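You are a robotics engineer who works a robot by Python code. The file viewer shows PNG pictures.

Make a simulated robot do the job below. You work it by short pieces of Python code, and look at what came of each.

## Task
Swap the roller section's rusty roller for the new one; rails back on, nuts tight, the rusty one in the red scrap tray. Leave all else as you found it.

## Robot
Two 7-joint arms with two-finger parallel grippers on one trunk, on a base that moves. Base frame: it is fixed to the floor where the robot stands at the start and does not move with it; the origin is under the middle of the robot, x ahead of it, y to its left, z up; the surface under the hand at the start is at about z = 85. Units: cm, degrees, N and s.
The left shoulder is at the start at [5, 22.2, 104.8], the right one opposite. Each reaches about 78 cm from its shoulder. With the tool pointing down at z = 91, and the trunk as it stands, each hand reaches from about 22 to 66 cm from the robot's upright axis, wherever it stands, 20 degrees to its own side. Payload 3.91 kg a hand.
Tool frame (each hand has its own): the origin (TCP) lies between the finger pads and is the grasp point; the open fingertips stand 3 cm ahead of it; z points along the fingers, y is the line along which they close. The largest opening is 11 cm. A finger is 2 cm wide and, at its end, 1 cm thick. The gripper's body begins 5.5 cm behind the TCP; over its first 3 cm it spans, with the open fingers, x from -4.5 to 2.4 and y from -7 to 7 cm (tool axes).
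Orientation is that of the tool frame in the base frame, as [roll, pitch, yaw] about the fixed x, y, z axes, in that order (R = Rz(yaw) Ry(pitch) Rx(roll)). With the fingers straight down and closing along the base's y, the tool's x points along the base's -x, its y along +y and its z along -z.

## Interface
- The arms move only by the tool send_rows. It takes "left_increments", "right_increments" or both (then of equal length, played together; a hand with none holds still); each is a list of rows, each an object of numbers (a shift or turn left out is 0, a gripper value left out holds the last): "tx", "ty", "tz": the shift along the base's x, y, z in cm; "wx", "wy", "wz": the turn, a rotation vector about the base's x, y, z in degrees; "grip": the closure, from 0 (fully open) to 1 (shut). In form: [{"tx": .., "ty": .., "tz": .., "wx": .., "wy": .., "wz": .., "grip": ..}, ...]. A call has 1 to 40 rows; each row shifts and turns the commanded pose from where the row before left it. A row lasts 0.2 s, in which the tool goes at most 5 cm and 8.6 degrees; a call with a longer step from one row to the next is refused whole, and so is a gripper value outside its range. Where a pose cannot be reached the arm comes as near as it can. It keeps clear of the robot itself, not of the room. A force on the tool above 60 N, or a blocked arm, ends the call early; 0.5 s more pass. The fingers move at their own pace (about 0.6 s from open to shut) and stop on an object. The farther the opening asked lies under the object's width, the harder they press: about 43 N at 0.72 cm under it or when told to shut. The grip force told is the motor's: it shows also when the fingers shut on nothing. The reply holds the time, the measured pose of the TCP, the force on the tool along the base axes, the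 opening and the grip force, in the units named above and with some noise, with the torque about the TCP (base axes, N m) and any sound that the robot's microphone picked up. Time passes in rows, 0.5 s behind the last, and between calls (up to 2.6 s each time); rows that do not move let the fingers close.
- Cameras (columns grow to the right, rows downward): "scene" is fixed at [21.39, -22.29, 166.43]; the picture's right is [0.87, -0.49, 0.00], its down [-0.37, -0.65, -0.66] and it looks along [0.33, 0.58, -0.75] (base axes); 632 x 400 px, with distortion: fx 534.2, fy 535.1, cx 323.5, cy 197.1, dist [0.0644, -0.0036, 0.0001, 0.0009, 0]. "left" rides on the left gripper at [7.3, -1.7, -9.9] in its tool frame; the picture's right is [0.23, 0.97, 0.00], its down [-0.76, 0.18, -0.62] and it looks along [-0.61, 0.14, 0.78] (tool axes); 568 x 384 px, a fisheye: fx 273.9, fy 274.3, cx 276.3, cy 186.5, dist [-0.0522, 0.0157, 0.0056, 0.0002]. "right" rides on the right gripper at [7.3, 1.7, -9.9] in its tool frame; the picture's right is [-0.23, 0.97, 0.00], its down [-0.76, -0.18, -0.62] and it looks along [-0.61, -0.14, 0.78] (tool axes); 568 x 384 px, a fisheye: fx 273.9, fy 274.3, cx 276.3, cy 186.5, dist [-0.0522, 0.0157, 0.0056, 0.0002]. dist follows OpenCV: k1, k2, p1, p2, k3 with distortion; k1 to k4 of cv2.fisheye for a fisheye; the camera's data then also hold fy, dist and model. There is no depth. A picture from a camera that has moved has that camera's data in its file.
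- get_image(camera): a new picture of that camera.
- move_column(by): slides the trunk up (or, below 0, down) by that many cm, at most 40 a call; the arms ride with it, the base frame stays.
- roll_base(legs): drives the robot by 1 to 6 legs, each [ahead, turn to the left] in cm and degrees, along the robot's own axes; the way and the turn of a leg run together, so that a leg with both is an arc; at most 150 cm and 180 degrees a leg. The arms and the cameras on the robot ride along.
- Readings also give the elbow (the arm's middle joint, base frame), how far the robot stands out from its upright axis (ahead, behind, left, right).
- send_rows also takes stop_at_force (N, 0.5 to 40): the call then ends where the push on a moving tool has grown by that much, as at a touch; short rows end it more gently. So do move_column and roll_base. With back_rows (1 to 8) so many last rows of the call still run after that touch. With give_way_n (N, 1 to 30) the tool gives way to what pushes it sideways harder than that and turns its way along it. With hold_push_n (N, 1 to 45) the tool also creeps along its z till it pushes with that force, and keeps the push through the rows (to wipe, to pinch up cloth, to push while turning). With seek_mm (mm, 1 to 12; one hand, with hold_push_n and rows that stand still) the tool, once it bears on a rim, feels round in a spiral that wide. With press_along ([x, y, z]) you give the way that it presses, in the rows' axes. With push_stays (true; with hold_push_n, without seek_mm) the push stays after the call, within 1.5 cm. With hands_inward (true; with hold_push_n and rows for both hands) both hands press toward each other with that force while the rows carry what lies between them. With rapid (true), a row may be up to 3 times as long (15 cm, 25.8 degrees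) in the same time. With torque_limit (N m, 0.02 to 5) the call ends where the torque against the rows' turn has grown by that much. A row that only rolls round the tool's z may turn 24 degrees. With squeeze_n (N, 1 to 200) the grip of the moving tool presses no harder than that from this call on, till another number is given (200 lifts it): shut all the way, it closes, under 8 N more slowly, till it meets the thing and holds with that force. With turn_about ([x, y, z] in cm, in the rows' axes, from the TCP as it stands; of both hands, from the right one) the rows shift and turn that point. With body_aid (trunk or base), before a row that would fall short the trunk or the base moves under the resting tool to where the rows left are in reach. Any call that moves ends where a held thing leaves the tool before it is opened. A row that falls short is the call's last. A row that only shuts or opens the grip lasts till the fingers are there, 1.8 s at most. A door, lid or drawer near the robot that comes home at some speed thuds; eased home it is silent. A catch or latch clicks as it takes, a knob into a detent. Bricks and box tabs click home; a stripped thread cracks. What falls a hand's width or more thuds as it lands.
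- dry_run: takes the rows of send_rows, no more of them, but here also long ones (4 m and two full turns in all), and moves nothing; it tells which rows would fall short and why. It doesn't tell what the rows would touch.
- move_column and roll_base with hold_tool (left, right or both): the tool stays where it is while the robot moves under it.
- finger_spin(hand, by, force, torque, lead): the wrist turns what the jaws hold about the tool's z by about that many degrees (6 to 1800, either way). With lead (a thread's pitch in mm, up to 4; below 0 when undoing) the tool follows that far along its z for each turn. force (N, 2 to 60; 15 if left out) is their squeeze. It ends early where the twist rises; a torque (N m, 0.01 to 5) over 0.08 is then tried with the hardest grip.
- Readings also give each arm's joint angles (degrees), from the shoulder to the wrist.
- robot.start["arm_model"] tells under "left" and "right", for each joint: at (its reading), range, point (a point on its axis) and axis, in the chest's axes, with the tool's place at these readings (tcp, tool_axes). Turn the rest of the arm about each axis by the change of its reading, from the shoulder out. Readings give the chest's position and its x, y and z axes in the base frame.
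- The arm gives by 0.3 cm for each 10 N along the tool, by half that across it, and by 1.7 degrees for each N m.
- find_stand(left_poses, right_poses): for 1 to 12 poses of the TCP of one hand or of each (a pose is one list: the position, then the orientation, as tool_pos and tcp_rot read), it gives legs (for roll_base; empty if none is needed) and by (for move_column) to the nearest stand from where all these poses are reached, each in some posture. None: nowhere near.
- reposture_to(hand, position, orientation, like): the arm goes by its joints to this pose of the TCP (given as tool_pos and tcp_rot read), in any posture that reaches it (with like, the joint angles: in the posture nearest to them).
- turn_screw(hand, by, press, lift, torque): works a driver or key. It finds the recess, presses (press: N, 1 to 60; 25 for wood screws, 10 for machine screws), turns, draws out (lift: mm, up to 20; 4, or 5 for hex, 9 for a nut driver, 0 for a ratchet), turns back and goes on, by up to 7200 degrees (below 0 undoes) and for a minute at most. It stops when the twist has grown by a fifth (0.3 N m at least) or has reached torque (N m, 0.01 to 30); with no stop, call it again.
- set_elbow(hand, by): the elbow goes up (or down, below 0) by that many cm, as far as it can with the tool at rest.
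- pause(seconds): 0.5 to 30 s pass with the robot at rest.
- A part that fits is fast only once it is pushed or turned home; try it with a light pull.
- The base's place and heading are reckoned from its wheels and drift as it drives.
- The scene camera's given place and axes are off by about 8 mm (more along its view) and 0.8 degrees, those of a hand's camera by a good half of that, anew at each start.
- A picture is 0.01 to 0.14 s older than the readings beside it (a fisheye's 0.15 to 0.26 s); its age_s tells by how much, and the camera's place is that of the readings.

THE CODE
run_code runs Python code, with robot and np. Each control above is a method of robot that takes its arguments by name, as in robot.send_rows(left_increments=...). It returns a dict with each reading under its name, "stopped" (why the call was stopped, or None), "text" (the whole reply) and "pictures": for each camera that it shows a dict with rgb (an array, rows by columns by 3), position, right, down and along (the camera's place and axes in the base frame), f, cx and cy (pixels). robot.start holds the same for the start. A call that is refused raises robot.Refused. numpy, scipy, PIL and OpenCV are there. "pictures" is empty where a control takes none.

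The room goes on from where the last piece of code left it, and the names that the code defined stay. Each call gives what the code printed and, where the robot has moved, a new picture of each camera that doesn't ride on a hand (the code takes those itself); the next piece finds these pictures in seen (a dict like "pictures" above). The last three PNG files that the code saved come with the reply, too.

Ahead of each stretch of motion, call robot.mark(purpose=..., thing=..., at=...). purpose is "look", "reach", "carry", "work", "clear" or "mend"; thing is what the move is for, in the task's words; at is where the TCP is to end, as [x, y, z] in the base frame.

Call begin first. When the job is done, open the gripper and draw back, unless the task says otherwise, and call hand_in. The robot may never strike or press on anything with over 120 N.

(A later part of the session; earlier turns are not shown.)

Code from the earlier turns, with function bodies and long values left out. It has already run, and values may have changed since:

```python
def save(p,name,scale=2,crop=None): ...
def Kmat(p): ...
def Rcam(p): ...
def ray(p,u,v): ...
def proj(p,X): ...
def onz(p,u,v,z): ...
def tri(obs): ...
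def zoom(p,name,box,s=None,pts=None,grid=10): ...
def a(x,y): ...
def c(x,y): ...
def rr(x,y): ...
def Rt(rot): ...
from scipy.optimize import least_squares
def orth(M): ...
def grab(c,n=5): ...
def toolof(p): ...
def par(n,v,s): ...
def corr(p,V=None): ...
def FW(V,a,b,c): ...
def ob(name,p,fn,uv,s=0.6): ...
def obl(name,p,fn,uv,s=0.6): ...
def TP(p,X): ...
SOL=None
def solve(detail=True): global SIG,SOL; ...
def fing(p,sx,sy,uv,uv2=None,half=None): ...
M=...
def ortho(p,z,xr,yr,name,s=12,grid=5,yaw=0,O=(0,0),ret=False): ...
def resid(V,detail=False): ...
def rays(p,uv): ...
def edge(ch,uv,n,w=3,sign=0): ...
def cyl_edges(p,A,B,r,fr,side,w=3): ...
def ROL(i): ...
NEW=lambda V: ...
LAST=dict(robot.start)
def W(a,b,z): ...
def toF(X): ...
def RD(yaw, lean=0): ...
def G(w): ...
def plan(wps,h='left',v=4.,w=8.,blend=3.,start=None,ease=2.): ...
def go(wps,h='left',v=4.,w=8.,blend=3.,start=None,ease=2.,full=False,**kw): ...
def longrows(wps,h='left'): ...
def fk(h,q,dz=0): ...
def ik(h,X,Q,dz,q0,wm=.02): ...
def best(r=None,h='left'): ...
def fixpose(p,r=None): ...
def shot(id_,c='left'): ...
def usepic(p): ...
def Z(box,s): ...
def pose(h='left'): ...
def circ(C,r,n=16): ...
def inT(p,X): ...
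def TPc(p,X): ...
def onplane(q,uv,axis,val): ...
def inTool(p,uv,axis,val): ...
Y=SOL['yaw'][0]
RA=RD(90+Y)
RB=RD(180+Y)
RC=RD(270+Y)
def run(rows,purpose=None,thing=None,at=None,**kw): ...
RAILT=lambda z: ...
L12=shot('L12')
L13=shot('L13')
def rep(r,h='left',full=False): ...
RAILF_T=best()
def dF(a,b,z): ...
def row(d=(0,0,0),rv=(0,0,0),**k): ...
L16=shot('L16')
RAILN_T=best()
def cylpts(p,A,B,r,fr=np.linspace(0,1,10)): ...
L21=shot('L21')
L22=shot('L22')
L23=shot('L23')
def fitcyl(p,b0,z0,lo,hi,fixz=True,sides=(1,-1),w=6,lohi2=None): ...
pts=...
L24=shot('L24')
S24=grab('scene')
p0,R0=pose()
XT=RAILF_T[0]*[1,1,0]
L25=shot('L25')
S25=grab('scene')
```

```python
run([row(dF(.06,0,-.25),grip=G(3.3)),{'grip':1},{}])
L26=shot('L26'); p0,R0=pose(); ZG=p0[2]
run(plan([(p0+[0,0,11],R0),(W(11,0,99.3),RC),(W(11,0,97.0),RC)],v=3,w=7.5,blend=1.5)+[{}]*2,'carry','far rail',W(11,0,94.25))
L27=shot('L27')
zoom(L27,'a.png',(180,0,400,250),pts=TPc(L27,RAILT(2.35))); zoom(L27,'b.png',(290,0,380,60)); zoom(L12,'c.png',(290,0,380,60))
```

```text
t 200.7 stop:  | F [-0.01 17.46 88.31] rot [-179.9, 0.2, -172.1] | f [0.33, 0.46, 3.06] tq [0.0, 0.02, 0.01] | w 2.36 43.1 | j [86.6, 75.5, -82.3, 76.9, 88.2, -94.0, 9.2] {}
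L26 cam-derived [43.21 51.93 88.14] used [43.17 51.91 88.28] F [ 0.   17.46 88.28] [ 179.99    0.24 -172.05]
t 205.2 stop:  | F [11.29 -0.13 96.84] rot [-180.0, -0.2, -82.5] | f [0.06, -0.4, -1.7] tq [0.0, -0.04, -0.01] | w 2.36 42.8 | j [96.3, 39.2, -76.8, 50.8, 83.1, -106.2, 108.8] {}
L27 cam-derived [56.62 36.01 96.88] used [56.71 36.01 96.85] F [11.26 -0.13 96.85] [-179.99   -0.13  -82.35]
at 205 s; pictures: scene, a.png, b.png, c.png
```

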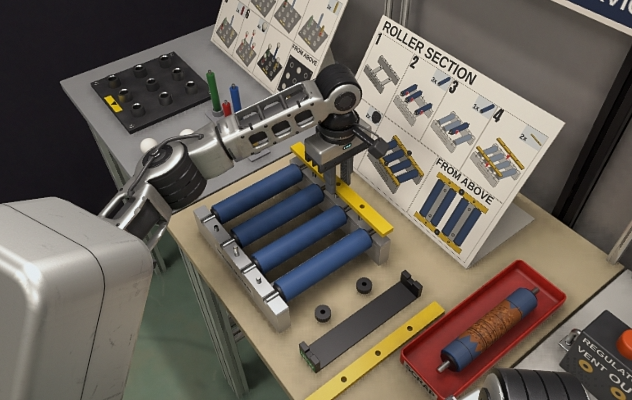

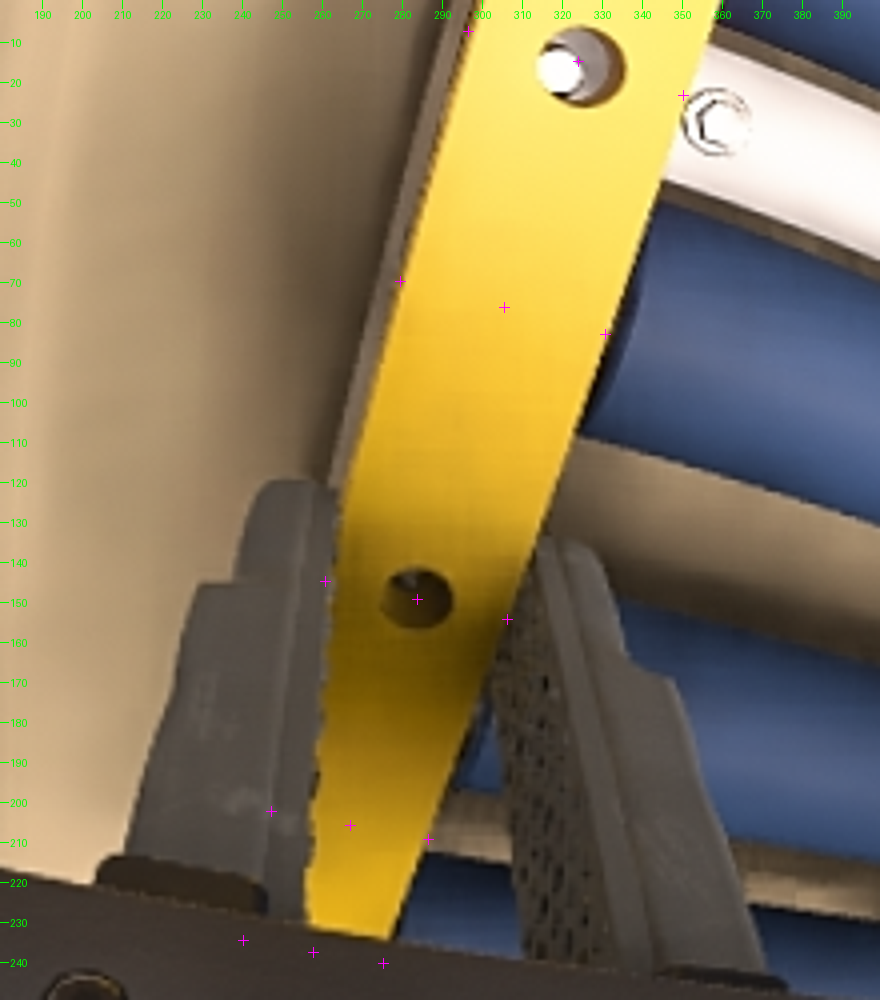

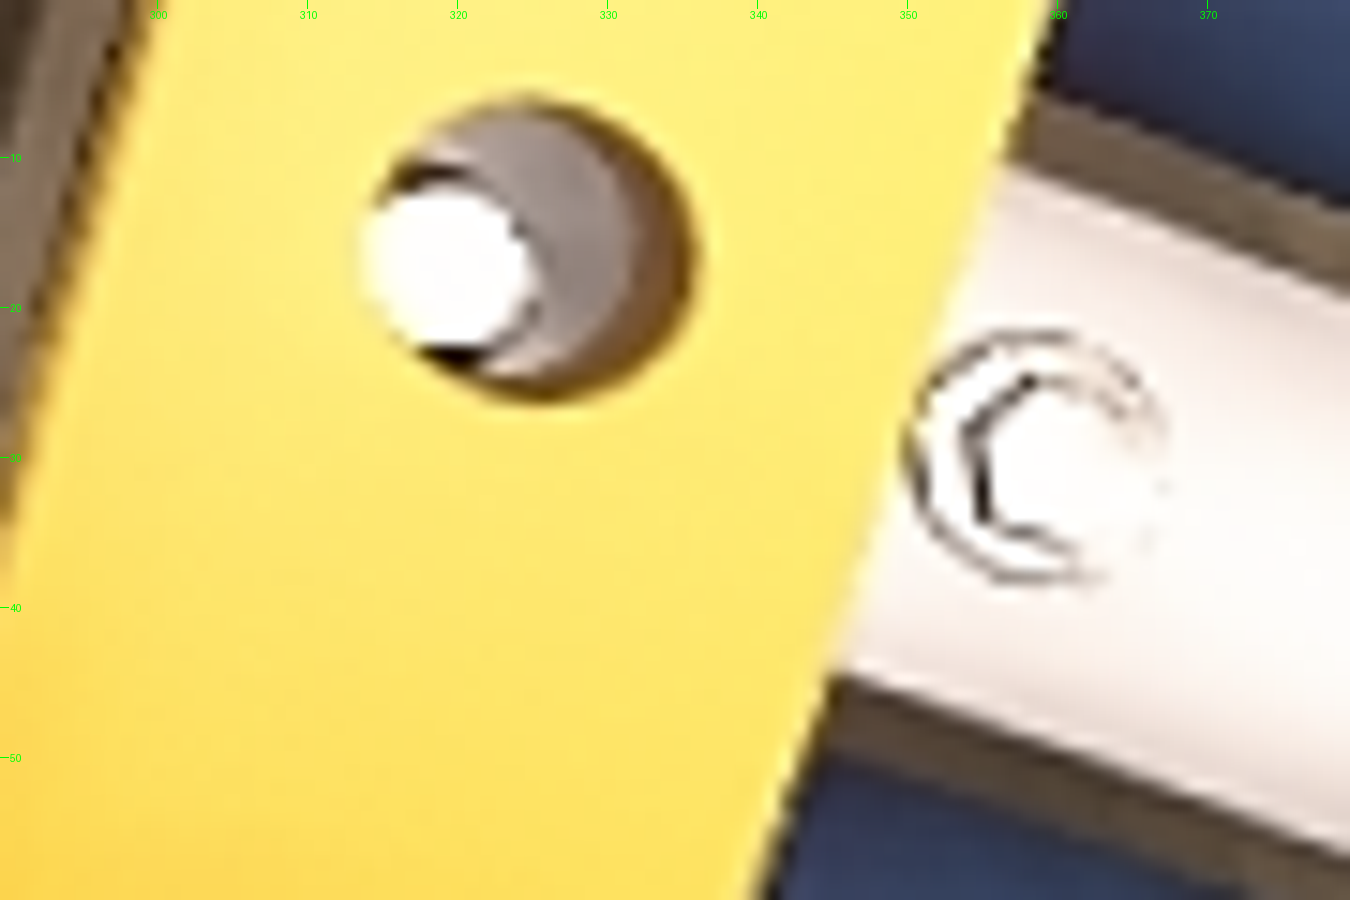

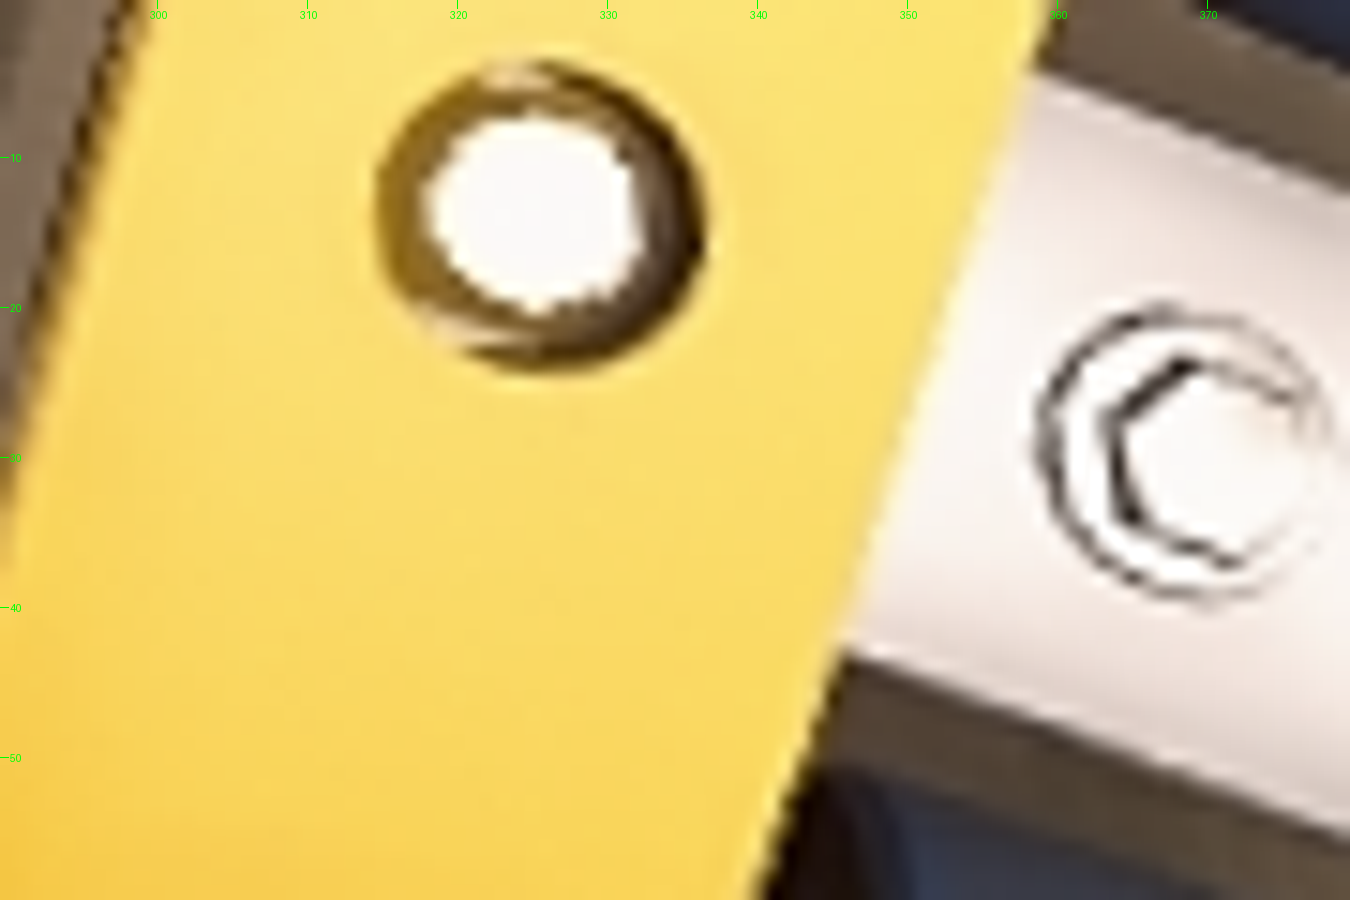

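```python
zb=Z((290,0),15); za=Z((180,0),4)
def railoff(p,hole7,hole0,pin,ztop):
    q=corr(p); zt=toolof(p)[1][2]-ztop
    h7=toF(onz(q,*hole7,zt)); h0=toF(onz(q,*hole0,zt)); pn=toF(onz(q,*pin,91.95))
    print('hole7',h7,'hole0',h0,'pin',pn,'need',pn-h7,'rail yaw err',np.degrees(-np.arctan((h7[0]-h0[0])/(h7[1]-h0[1]))))
railoff(L27,zb(532,250),za(417,598),zb(446,272),2.4)
railoff(L12,zb(541,218),za(420,595),zb(533,211),2.29)
railoff(L13,za(584,58),za(420,595),za(559,69),2.29)
print('stud top',onplane(corr(L12),za(415,654),1,0.05),onplane(corr(L16),za(422,654),1,0))
```

```text
hole7 [11.18 -7.09 94.45] hole0 [11.27 -0.13 94.45] pin [11.02 -6.93 91.95] need [-0.16  0.16 -2.5 ] rail yaw err -0.7214957895065293
hole7 [10.99 -6.95 91.87] hole0 [10.99 -0.01 91.87] pin [11.03 -6.97 91.95] need [ 0.04 -0.01  0.08] rail yaw err 0.019606426352625127
hole7 [11.13 -7.19 94.79] hole0 [11.13 -0.24 94.79] pin [10.93 -6.95 91.95] need [-0.21  0.23 -2.84] rail yaw err 0.025964468971816503
stud top [11.05  0.05 93.14] [-10.93   0.    93.18]
at 205 s; pictures: none, as the robot has not moved
```

```python
run([row(dF(-.22,.13,-.15),(0,0,.6)),{},{}])
L28=shot('L28'); zoom(L28,'b.png',(290,0,380,60)); zoom(L28,'a.png',(240,120,330,180))
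```

```text
t 205.9 stop:  | F [10.96  0.13 96.72] rot [180.0, -0.2, -81.6] | f [0.16, -0.37, -1.9] tq [0.03, -0.03, -0.02] | w 2.36 42.7 | j [96.0, 40.0, -76.7, 51.9, 83.1, -106.2, 110.0] {}
L28 cam-derived [56.49 36.05 96.64] used [56.4 36.2 96.7] F [10.98  0.09 96.7 ] [179.98  -0.17 -81.48]
at 206 s; pictures: scene, b.png, a.png
```

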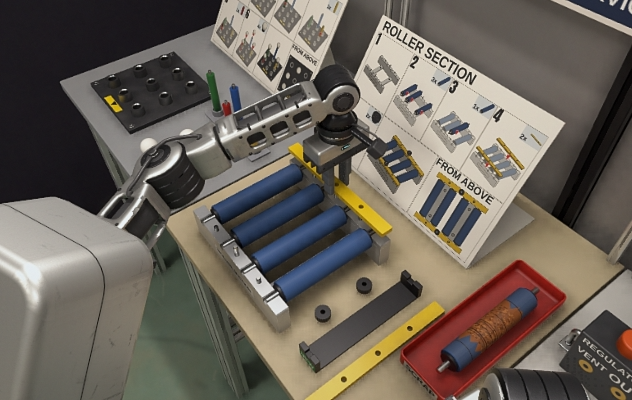

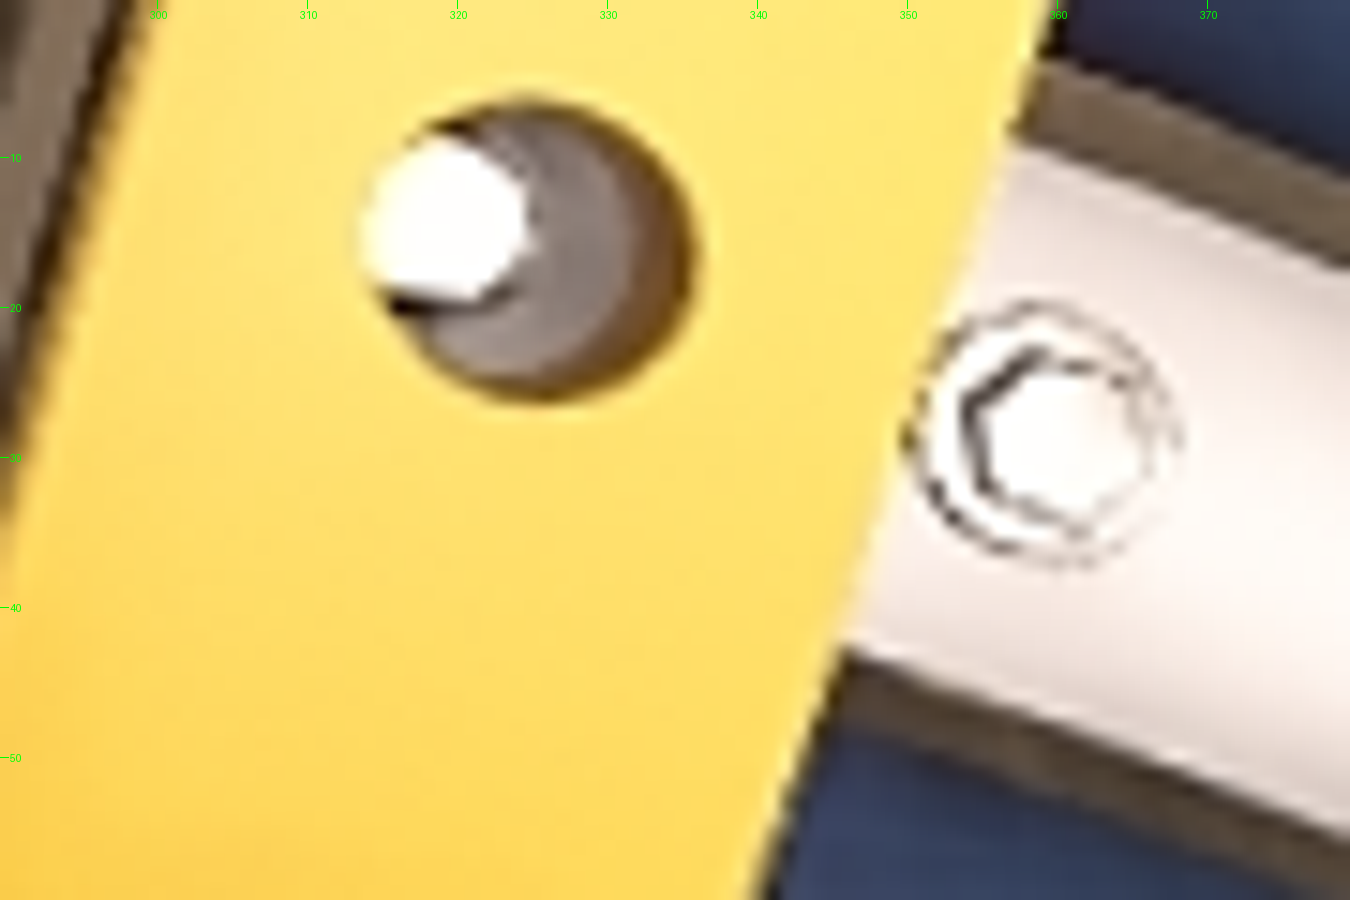

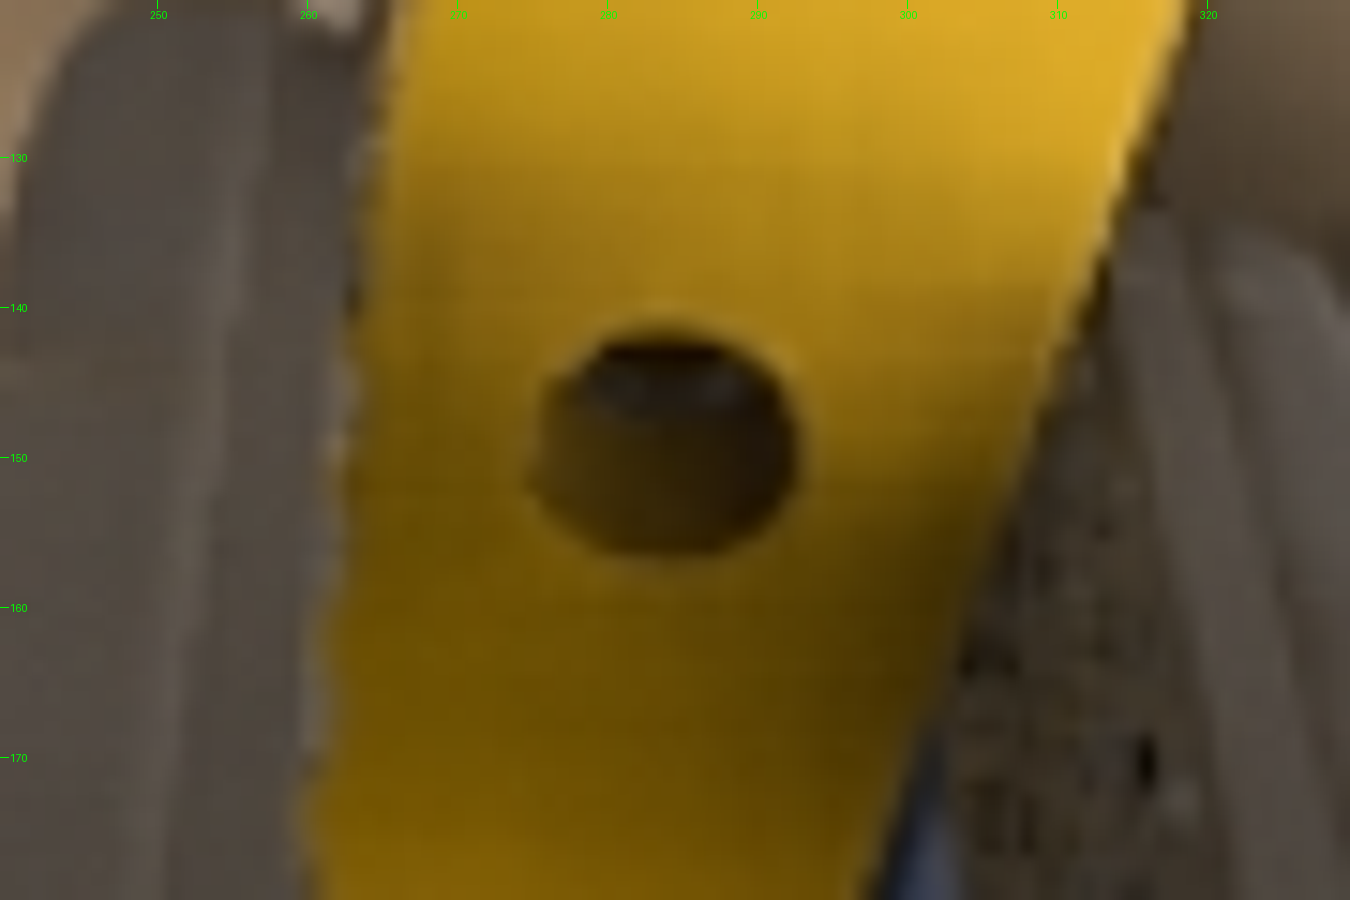

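```python
def railoff(p,hole7,hole0,pin,ztop):
    q=corr(p); zt=toolof(p)[1][2]-ztop
    h7=toF(onz(q,*hole7,zt)); h0=toF(onz(q,*hole0,zt)); pn=toF(onz(q,*pin,91.95)); ye=np.degrees(-np.arctan((h7[0]-h0[0])/(h7[1]-h0[1])))
    print('hole7',h7,'hole0',h0,'pin',pn,'need',pn-h7,'rail yaw err',ye); return (pn-h7)[:2],ye
nd,ye=railoff(L28,zb(532,250),za(417,598),zb(442,219),2.4)
if np.abs(nd).max()<.14:
    run([row(dF(nd[0]*.4,nd[1]*.4,-.2),(0,0,-.1))]+[{'tz':-.2}]*13,stop_at_force=7)
    L29=shot('L29'); zoom(L29,'a.png',(180,0,400,250),pts=TPc(L29,RAILT(2.35)))
```

```text
hole7 [11.   -6.87 94.3 ] hole0 [10.98  0.09 94.3 ] pin [10.92 -6.9  91.95] need [-0.08 -0.03 -2.35] rail yaw err 0.13949112178317244
t 209.5 stop: stopped in row 14 (left hand): the force on the tool changed by as much as was asked; the  | F [10.95  0.07 94.31] rot [-179.9, 0.0, -81.7] | f [0.6, -0.2, 0.2] tq [0.12, 0.02, -0.02] | w 2.36 43.1 | j [93.0, 41.2, -76.3, 54.4, 82.6, -103.9, 110.9] {}
L29 cam-derived [56.25 36.13 94.33] used [56.35 36.16 94.31] F [10.92  0.06 94.31] [-179.9     0.05  -81.71]
at 210 s; pictures: scene, a.png
```

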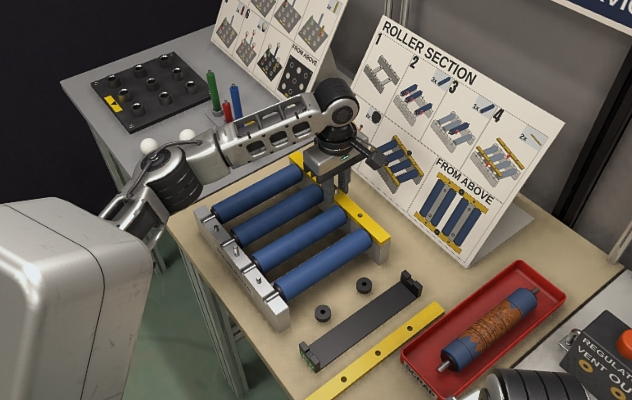

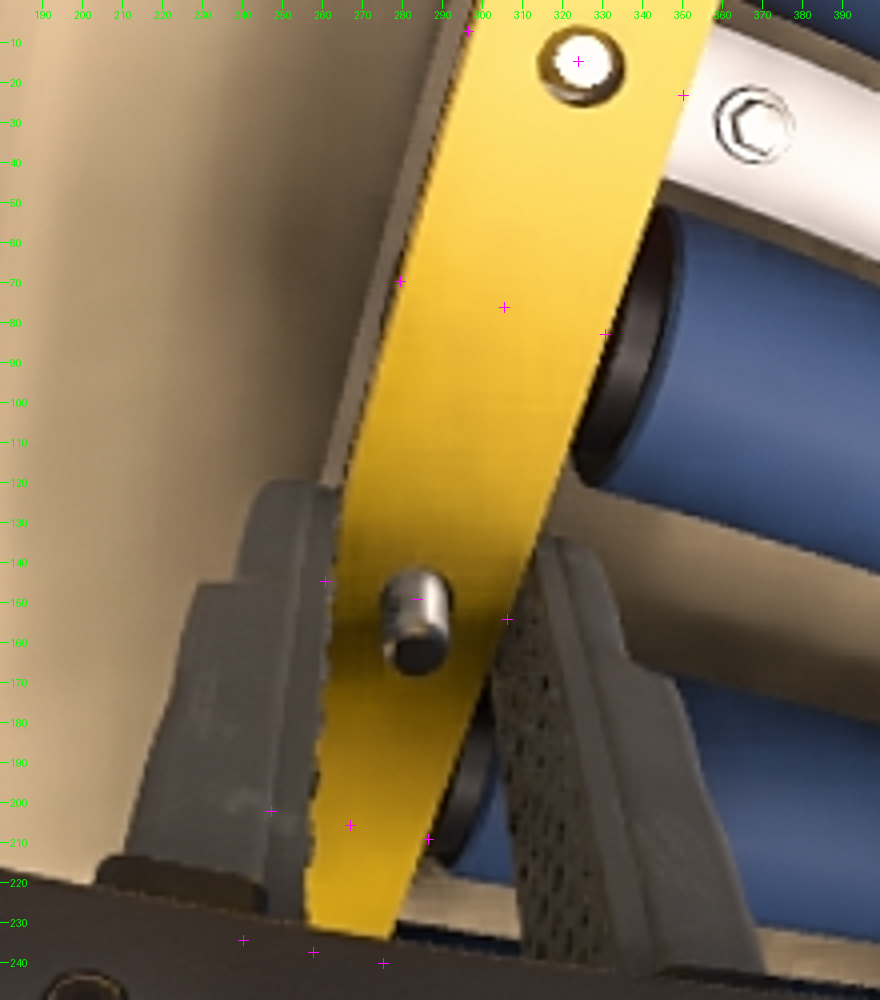

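```python
p0,R0=pose()
run([{'grip':G(3.7)}],'clear','far rail',p0+[0,0,4])
XT=RAILN_T[0]*[1,1,0]
run(plan([(p0+[0,0,4],RC),(XT+[0,0,96],RB),(XT+[0,0,88.45],RB)],v=3.5,blend=1.8,start=(p0,R0))+[{}]*2,'reach','near rail',XT+[0,0,88.25])
L30=shot('L30'); zoom(L30,'a.png',(180,0,400,250),pts=TPc(L30,RAILT(best()[0][2]-85.88)))
S30=grab('scene'); zoom(S30,'b.png',(180,135,400,335))
```

```text
t 210.1 stop:  | F [10.84  0.13 94.24] rot [-179.9, 0.0, -81.7] | f [0.41, -0.23, -0.06] tq [-0.02, -0.02, -0.01] | w 3.67 0.0 | j [92.9, 41.5, -76.3, 54.8, 82.6, -104.0, 111.0] {}
t 214.0 stop:  | F [ -1.78 -26.76  88.32] rot [179.9, -0.1, -172.0] | f [-0.05, -0.61, -0.5] tq [0.0, 0.02, -0.01] | w 3.67 0.1 | j [89.4, 24.4, -84.6, 88.0, 89.4, -95.2, 71.4] {}
L30 cam-derived [47.48  7.93 88.36] used [47.42  7.87 88.33] F [ -1.77 -26.75  88.33] [ 179.93    0.02 -172.06]
at 214 s; pictures: scene, a.png, b.png
```

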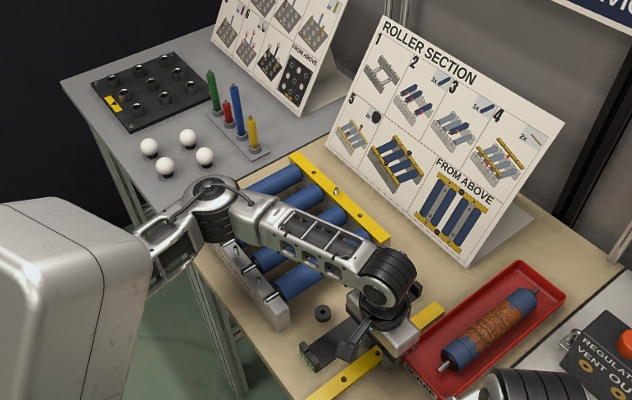

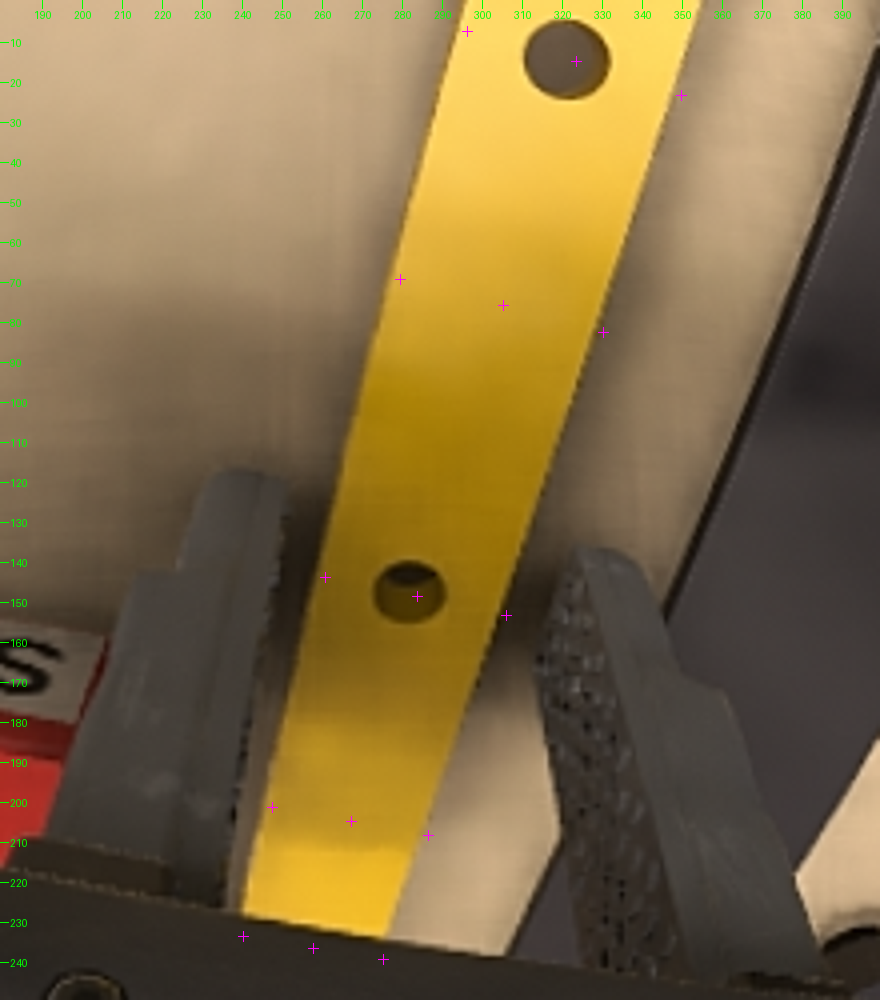

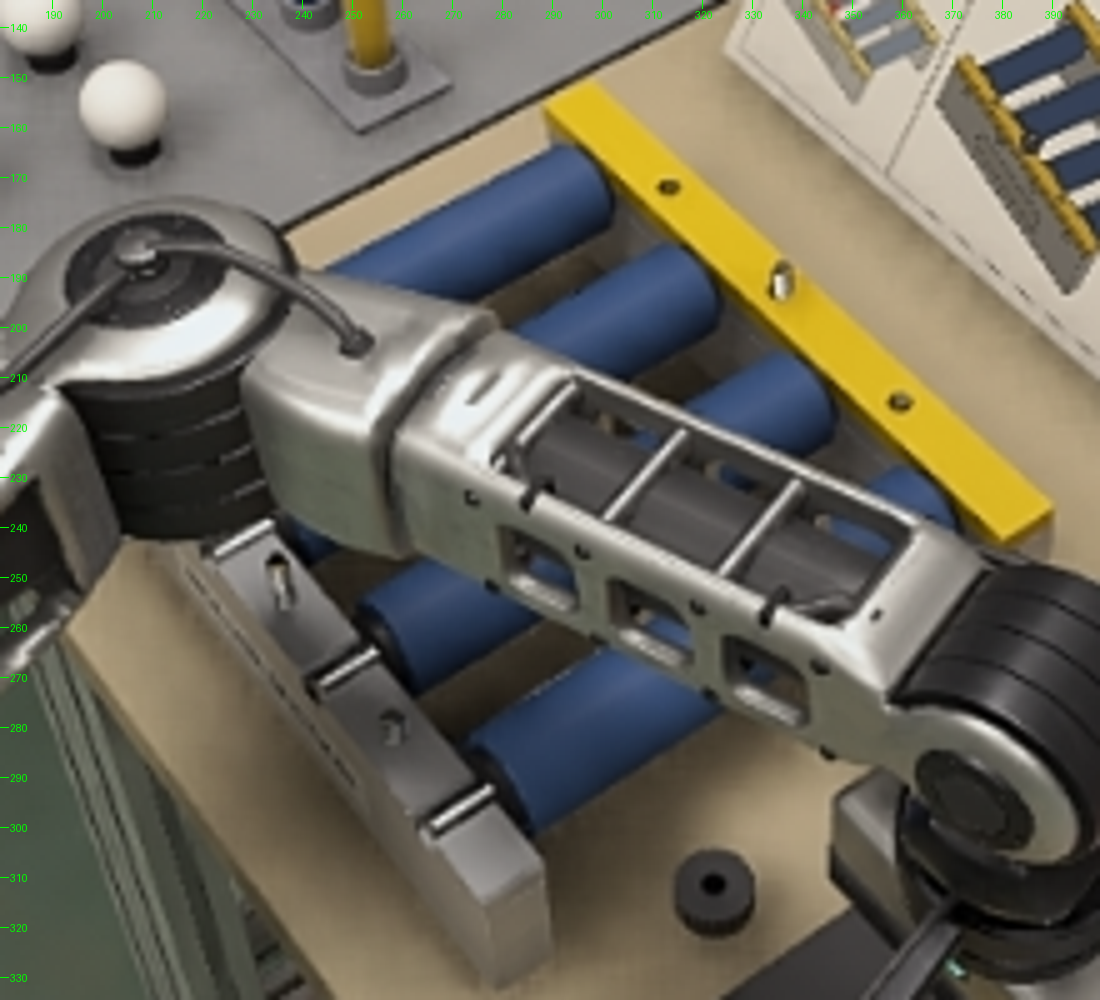

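```python
run([row(dF(0,-.08,0),grip=G(3.3)),{'grip':1},{}])
L31=shot('L31'); p0,R0=pose(); ZG=p0[2]
run(plan([(p0+[0,0,10.3],R0),(W(-11,0,98.8),RA),(W(-11,0,97.0),RA)],v=3,w=7.5,blend=1.5)+[{}]*2,'carry','near rail',W(-11,0,94.3))
L32=shot('L32')
zoom(L32,'a.png',(180,0,400,250),pts=TPc(L32,RAILT(2.42))); zoom(L32,'b.png',(290,0,380,60))
```

```text
t 215.0 stop:  | F [ -1.67 -26.8   88.41] rot [179.9, -0.1, -172.0] | f [-0.02, 0.77, 0.56] tq [0.03, -0.06, 0.01] | w 2.35 43.3 | j [89.4, 24.1, -84.6, 87.6, 89.3, -95.3, 71.4] {}
L31 cam-derived [47.55  7.87 88.32] used [47.53  7.84 88.39] F [ -1.67 -26.79  88.39] [ 179.83   -0.04 -172.04]
t 219.1 stop:  | F [-11.14  -0.05  97.15] rot [179.8, -0.1, 97.4] | f [-0.15, 0.38, -2.18] tq [-0.01, 0.02, -0.01] | w 2.35 43.3 | j [97.9, 76.4, -75.4, 118.7, 102.6, -108.4, -38.1] {}
L32 cam-derived [34.66 33.12 97.02] used [34.54 33.06 97.13] F [-11.11  -0.04  97.13] [179.87   0.03  97.5 ]
at 219 s; pictures: scene, a.png, b.png
```

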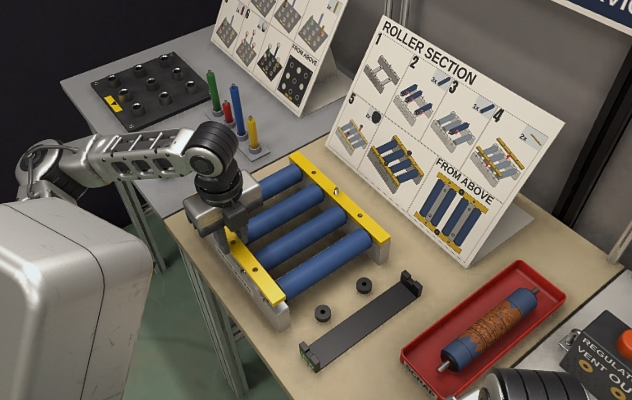

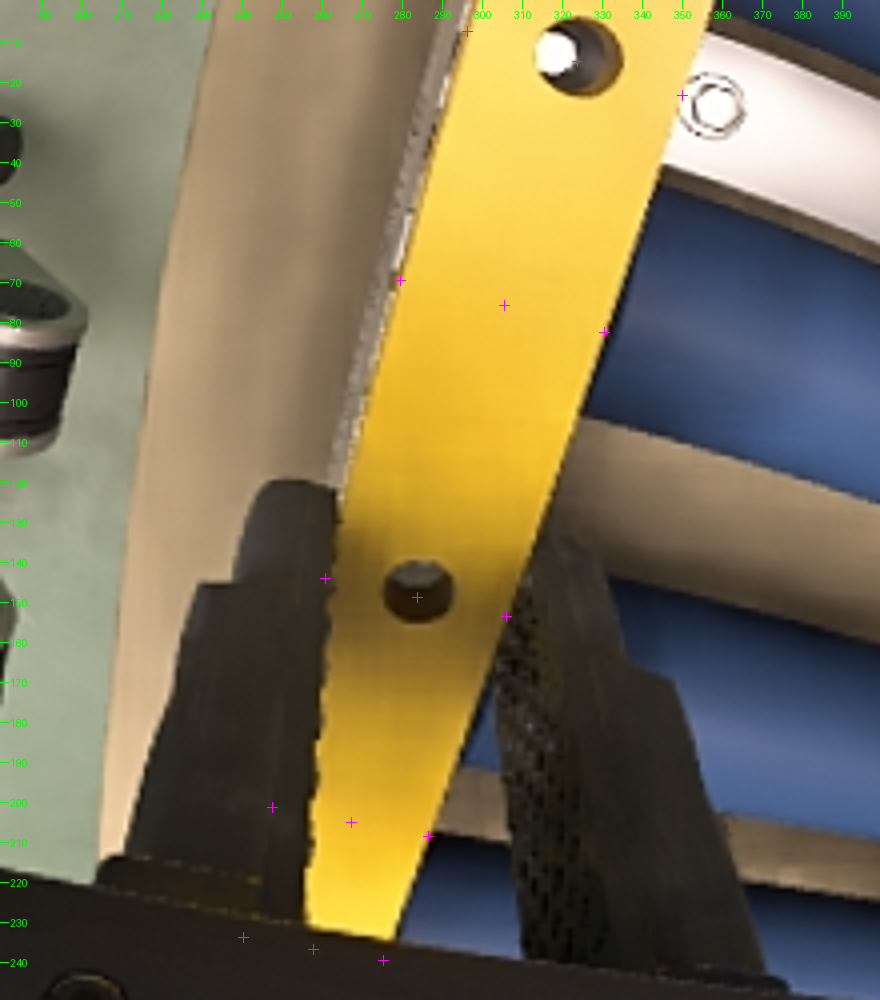

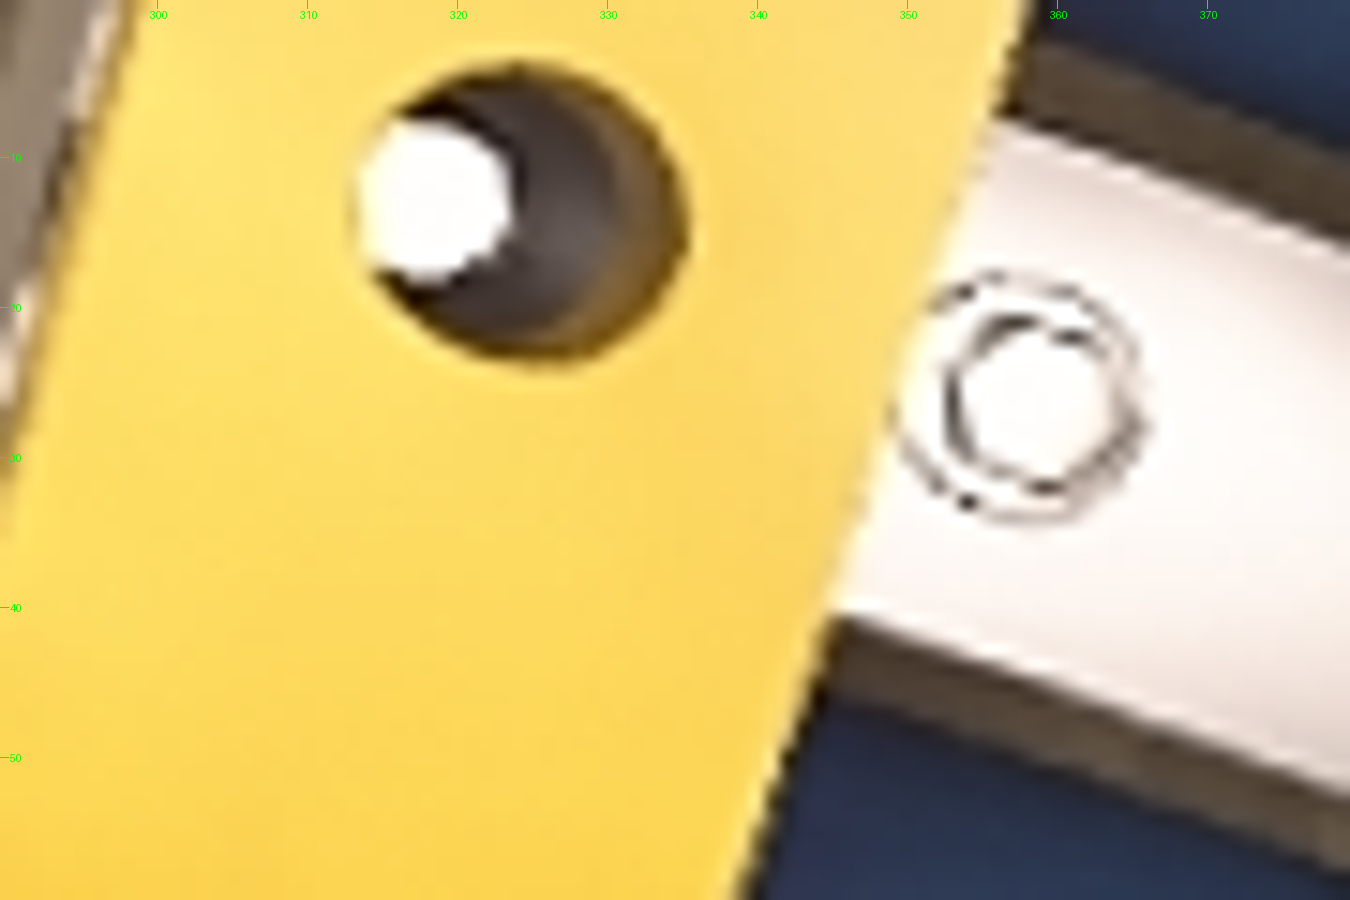

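```python
nd,ye=railoff(L32,zb(523,215),za(419,592),zb(427,200),2.5)
railoff(L16,za(579,63),za(417,600),za(582,61),2.42);
```

```text
hole7 [-11.04   7.01  94.63] hole0 [-11.09  -0.01  94.63] pin [-10.93   6.99  91.95] need [ 0.11 -0.02 -2.68] rail yaw err -0.3811159817071426
hole7 [-10.95   6.98  91.87] hole0 [-10.96  -0.05  91.87] pin [-10.94   7.01  91.95] need [0.01 0.03 0.08] rail yaw err -0.04955147114662659
at 219 s; pictures: none, as the robot has not moved
```

```python
run([row(dF(.11,-.02,-.2),(0,0,.28))]+[{'tz':-.2}]*15,stop_at_force=7)
L33=shot('L33'); zoom(L33,'a.png',(180,0,400,250),pts=TPc(L33,RAILT(2.5)))
```

```text
t 222.9 stop: stopped in row 16 (left hand): the force on the tool changed by as much as was asked; the  | F [-10.88  -0.02  94.31] rot [179.7, -0.1, 98.0] | f [-0.1, 0.5, -0.4] tq [0.01, -0.03, -0.02] | w 2.35 42.9 | j [94.1, 77.7, -76.9, 120.1, 99.3, -104.2, -38.4] {}
L33 cam-derived [34.72 33.17 94.36] used [34.75 33.12 94.32] F [-10.89  -0.01  94.32] [179.75   0.05  98.04]
at 223 s; pictures: scene, a.png
```

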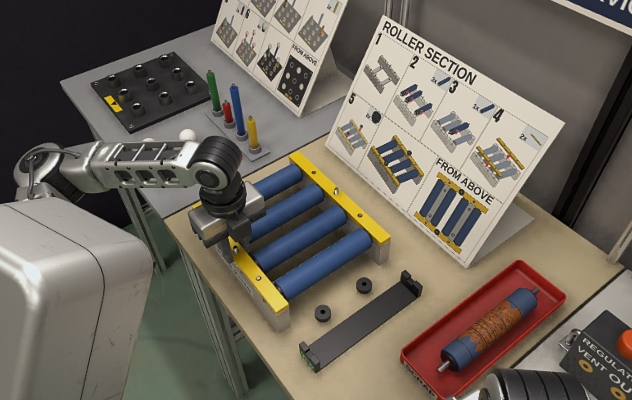

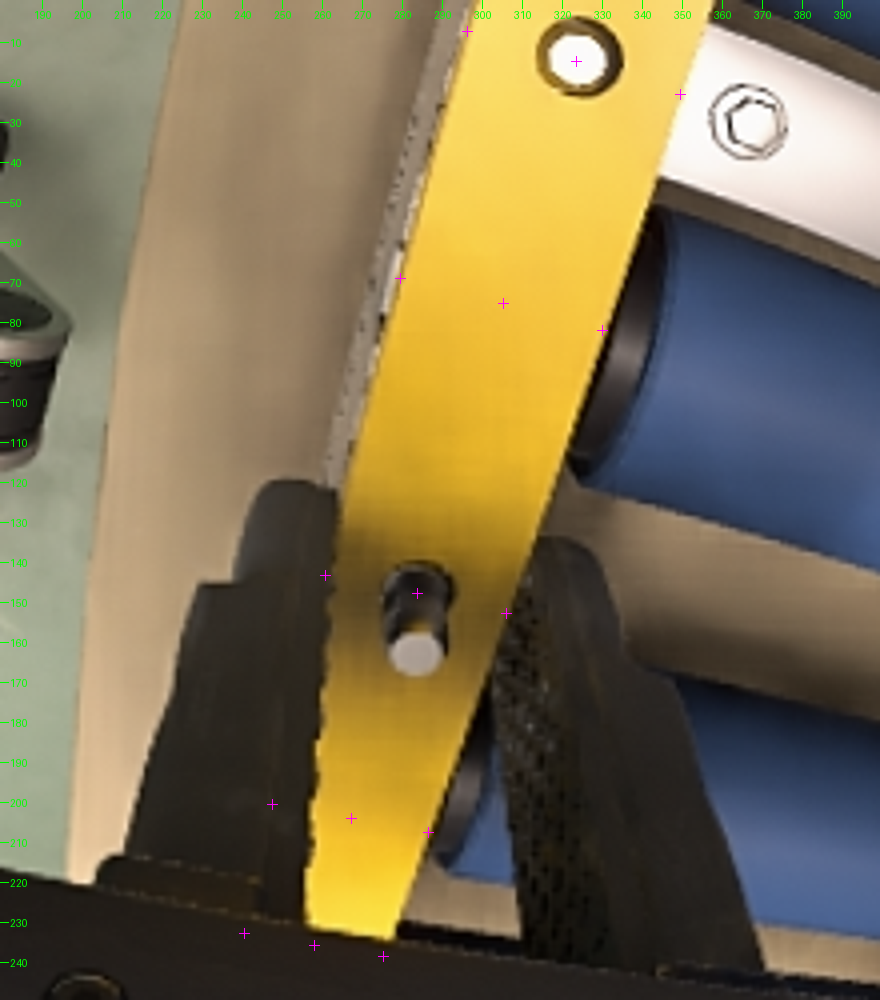

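```python
p0,R0=pose()
run([{'grip':G(4.0)}],'clear','near rail',p0+[0,0,4])
print(toF(onz(corr(L21),*Z((0,0),2)(806,186),86.68)),toF(onz(corr(L23),*Z((0,0),2)(246,44),86.68)),toF(onz(corr(L23),*Z((0,0),2)(242,264),86.68)))
XT=W(-4.5,-15.85,0)
run(plan([(p0+[0,0,4],RA),(XT+[0,0,98],RA),(XT+[0,0,88.75],RA)],v=3.5,blend=2,start=(p0,R0))+[{}]*2,'reach','near rail nut',XT+[0,0,88.65])
L34=shot('L34'); zt=best()[0][2]-86.68
zoom(L34,'a.png',(220,90,350,200),pts=TPc(L34,circ(np.array([0,0,zt]),1.39)+[np.array([0,0,zt])]))
S34=grab('scene'); zoom(S34,'b.png',(180,135,400,335))
```

```text
t 223.4 stop:  | F [-10.89  -0.04  94.32] rot [179.7, -0.1, 98.0] | f [-0.05, -0.21, -0.24] tq [0.0, 0.0, 0.02] | w 4.02 0.1 | j [94.1, 77.6, -76.9, 120.1, 99.3, -104.3, -38.4] {}
[ -4.5  -15.95  86.68] [ -4.55 -15.99  86.68] [  4.48 -16.1   86.68]
t 226.1 stop:  | F [ -4.51 -16.04  88.77] rot [-179.5, 0.1, 97.6] | f [-0.21, 0.58, 0.0] tq [0.03, 0.01, 0.0] | w 4.02 0.1 | j [90.6, 45.3, -85.5, 105.3, 92.1, -94.7, -22.3] {}
L34 cam-derived [43.29 18.   88.87] used [43.26 18.09 88.79] F [ -4.5  -16.06  88.79] [-179.62    0.18   97.69]
at 226 s; pictures: scene, a.png, b.png
```

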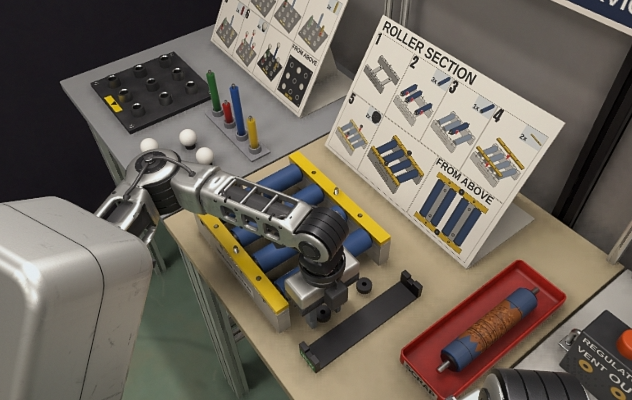

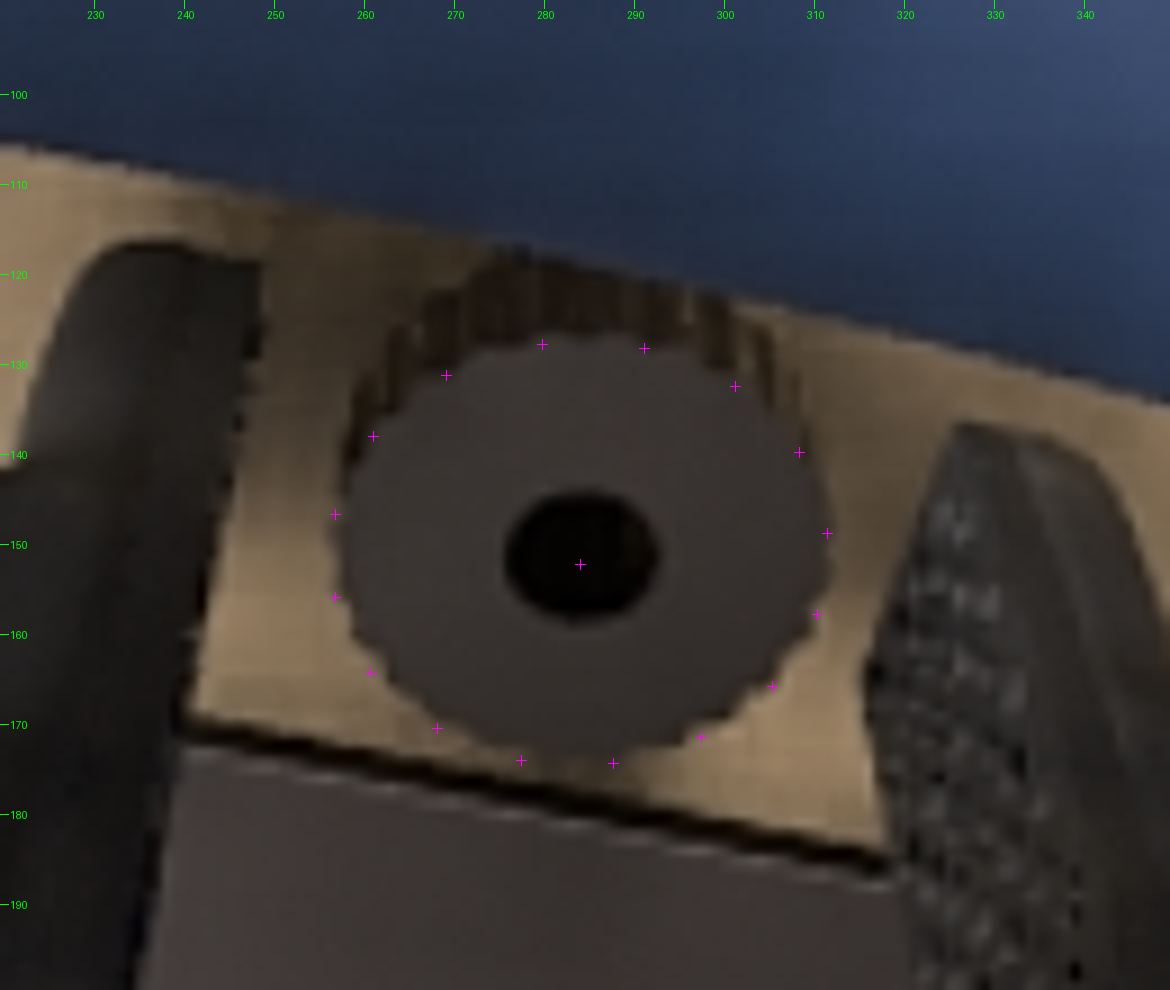

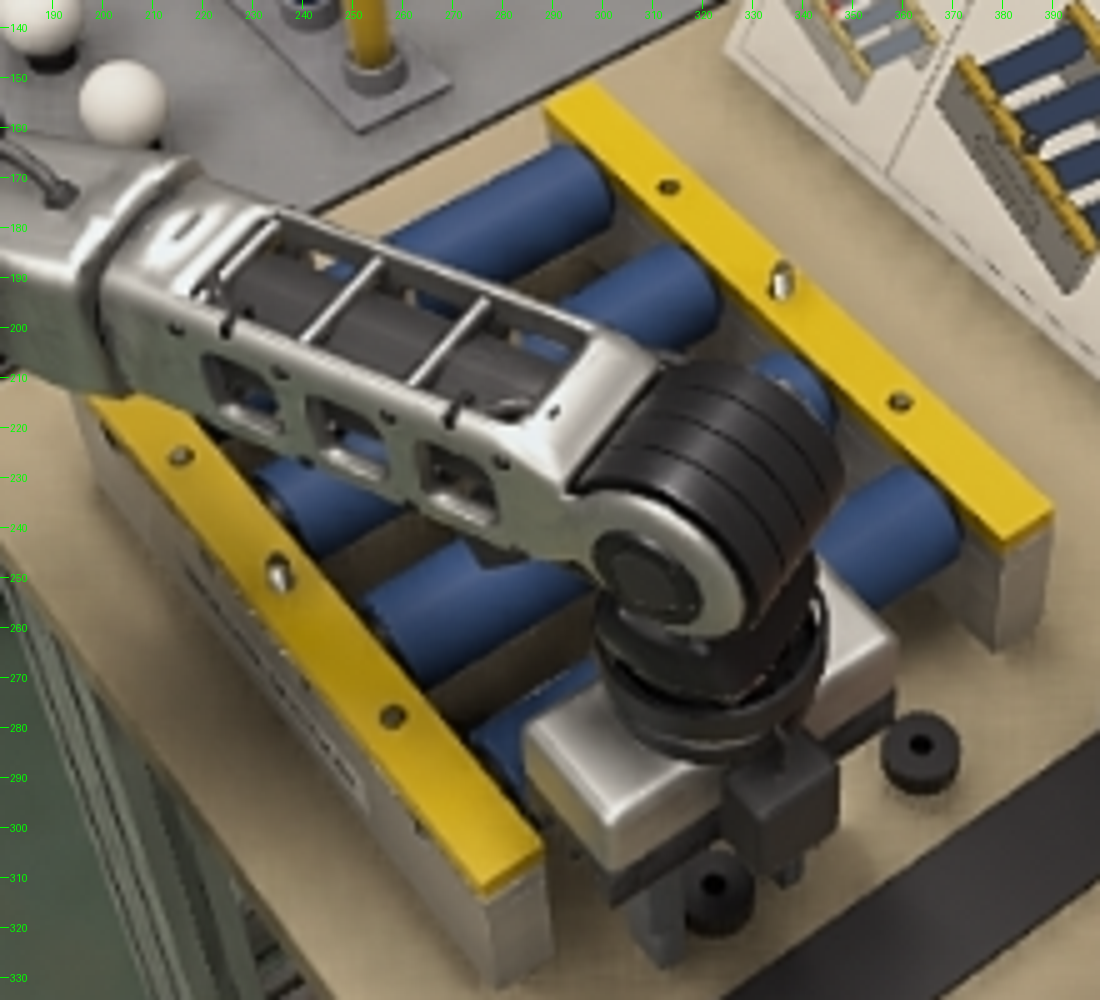

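```python
rv=(RA*best()[1].inv()).as_rotvec(degrees=True)*.6
run([row(dF(0,.03,-.1),rv,grip=G(3.5)),{'grip':1},{}])
L35=shot('L35'); p0,R0=pose(); ZG=p0[2]
run(plan([(p0+[0,0,10],RD(90+Y+12)),(W(-10.95,0,99),RB),(W(-10.95,0,97.5),RB)],v=3,w=8,blend=1.5)+[{}]*2,'carry','near rail nut',W(-10.95,0,96.2))
L36=shot('L36')
zoom(L36,'a.png',(140,70,420,200),pts=proj(corr(L36),[M['pinNL'](SOL),M['pinNR'](SOL),W(-10.99,0,91.87)])); zt=ZG-86.68
zoom(L36,'b.png',(220,90,350,200),pts=TPc(L36,circ(np.array([0,0,zt]),1.39)+[np.array([0,0,zt])]))
```

```text
t 227.0 stop:  | F [ -4.5  -16.03  88.71] rot [-179.5, 0.1, 97.6] | f [0.35, -0.01, 2.08] tq [0.01, -0.01, 0.01] | w 2.67 42.9 | j [90.5, 45.3, -85.5, 105.3, 92.0, -94.7, -22.3] {}
L35 cam-derived [43.3  18.01 88.82] used [43.27 18.09 88.73] F [ -4.5  -16.06  88.73] [-179.65    0.19   97.7 ]
t 230.7 stop:  | F [-11.07   0.13  97.36] rot [179.6, -0.3, -172.1] | f [0.15, -0.28, -0.08] tq [-0.03, -0.04, 0.03] | w 2.67 42.6 | j [104.9, 76.3, -82.8, 117.8, 103.7, -107.9, 51.6] {}
L36 cam-derived [34.59 33.21 97.44] used [34.56 33.23 97.38] F [-11.06   0.13  97.38] [ 179.46   -0.2  -172.18]
at 231 s; pictures: scene, a.png, b.png
```

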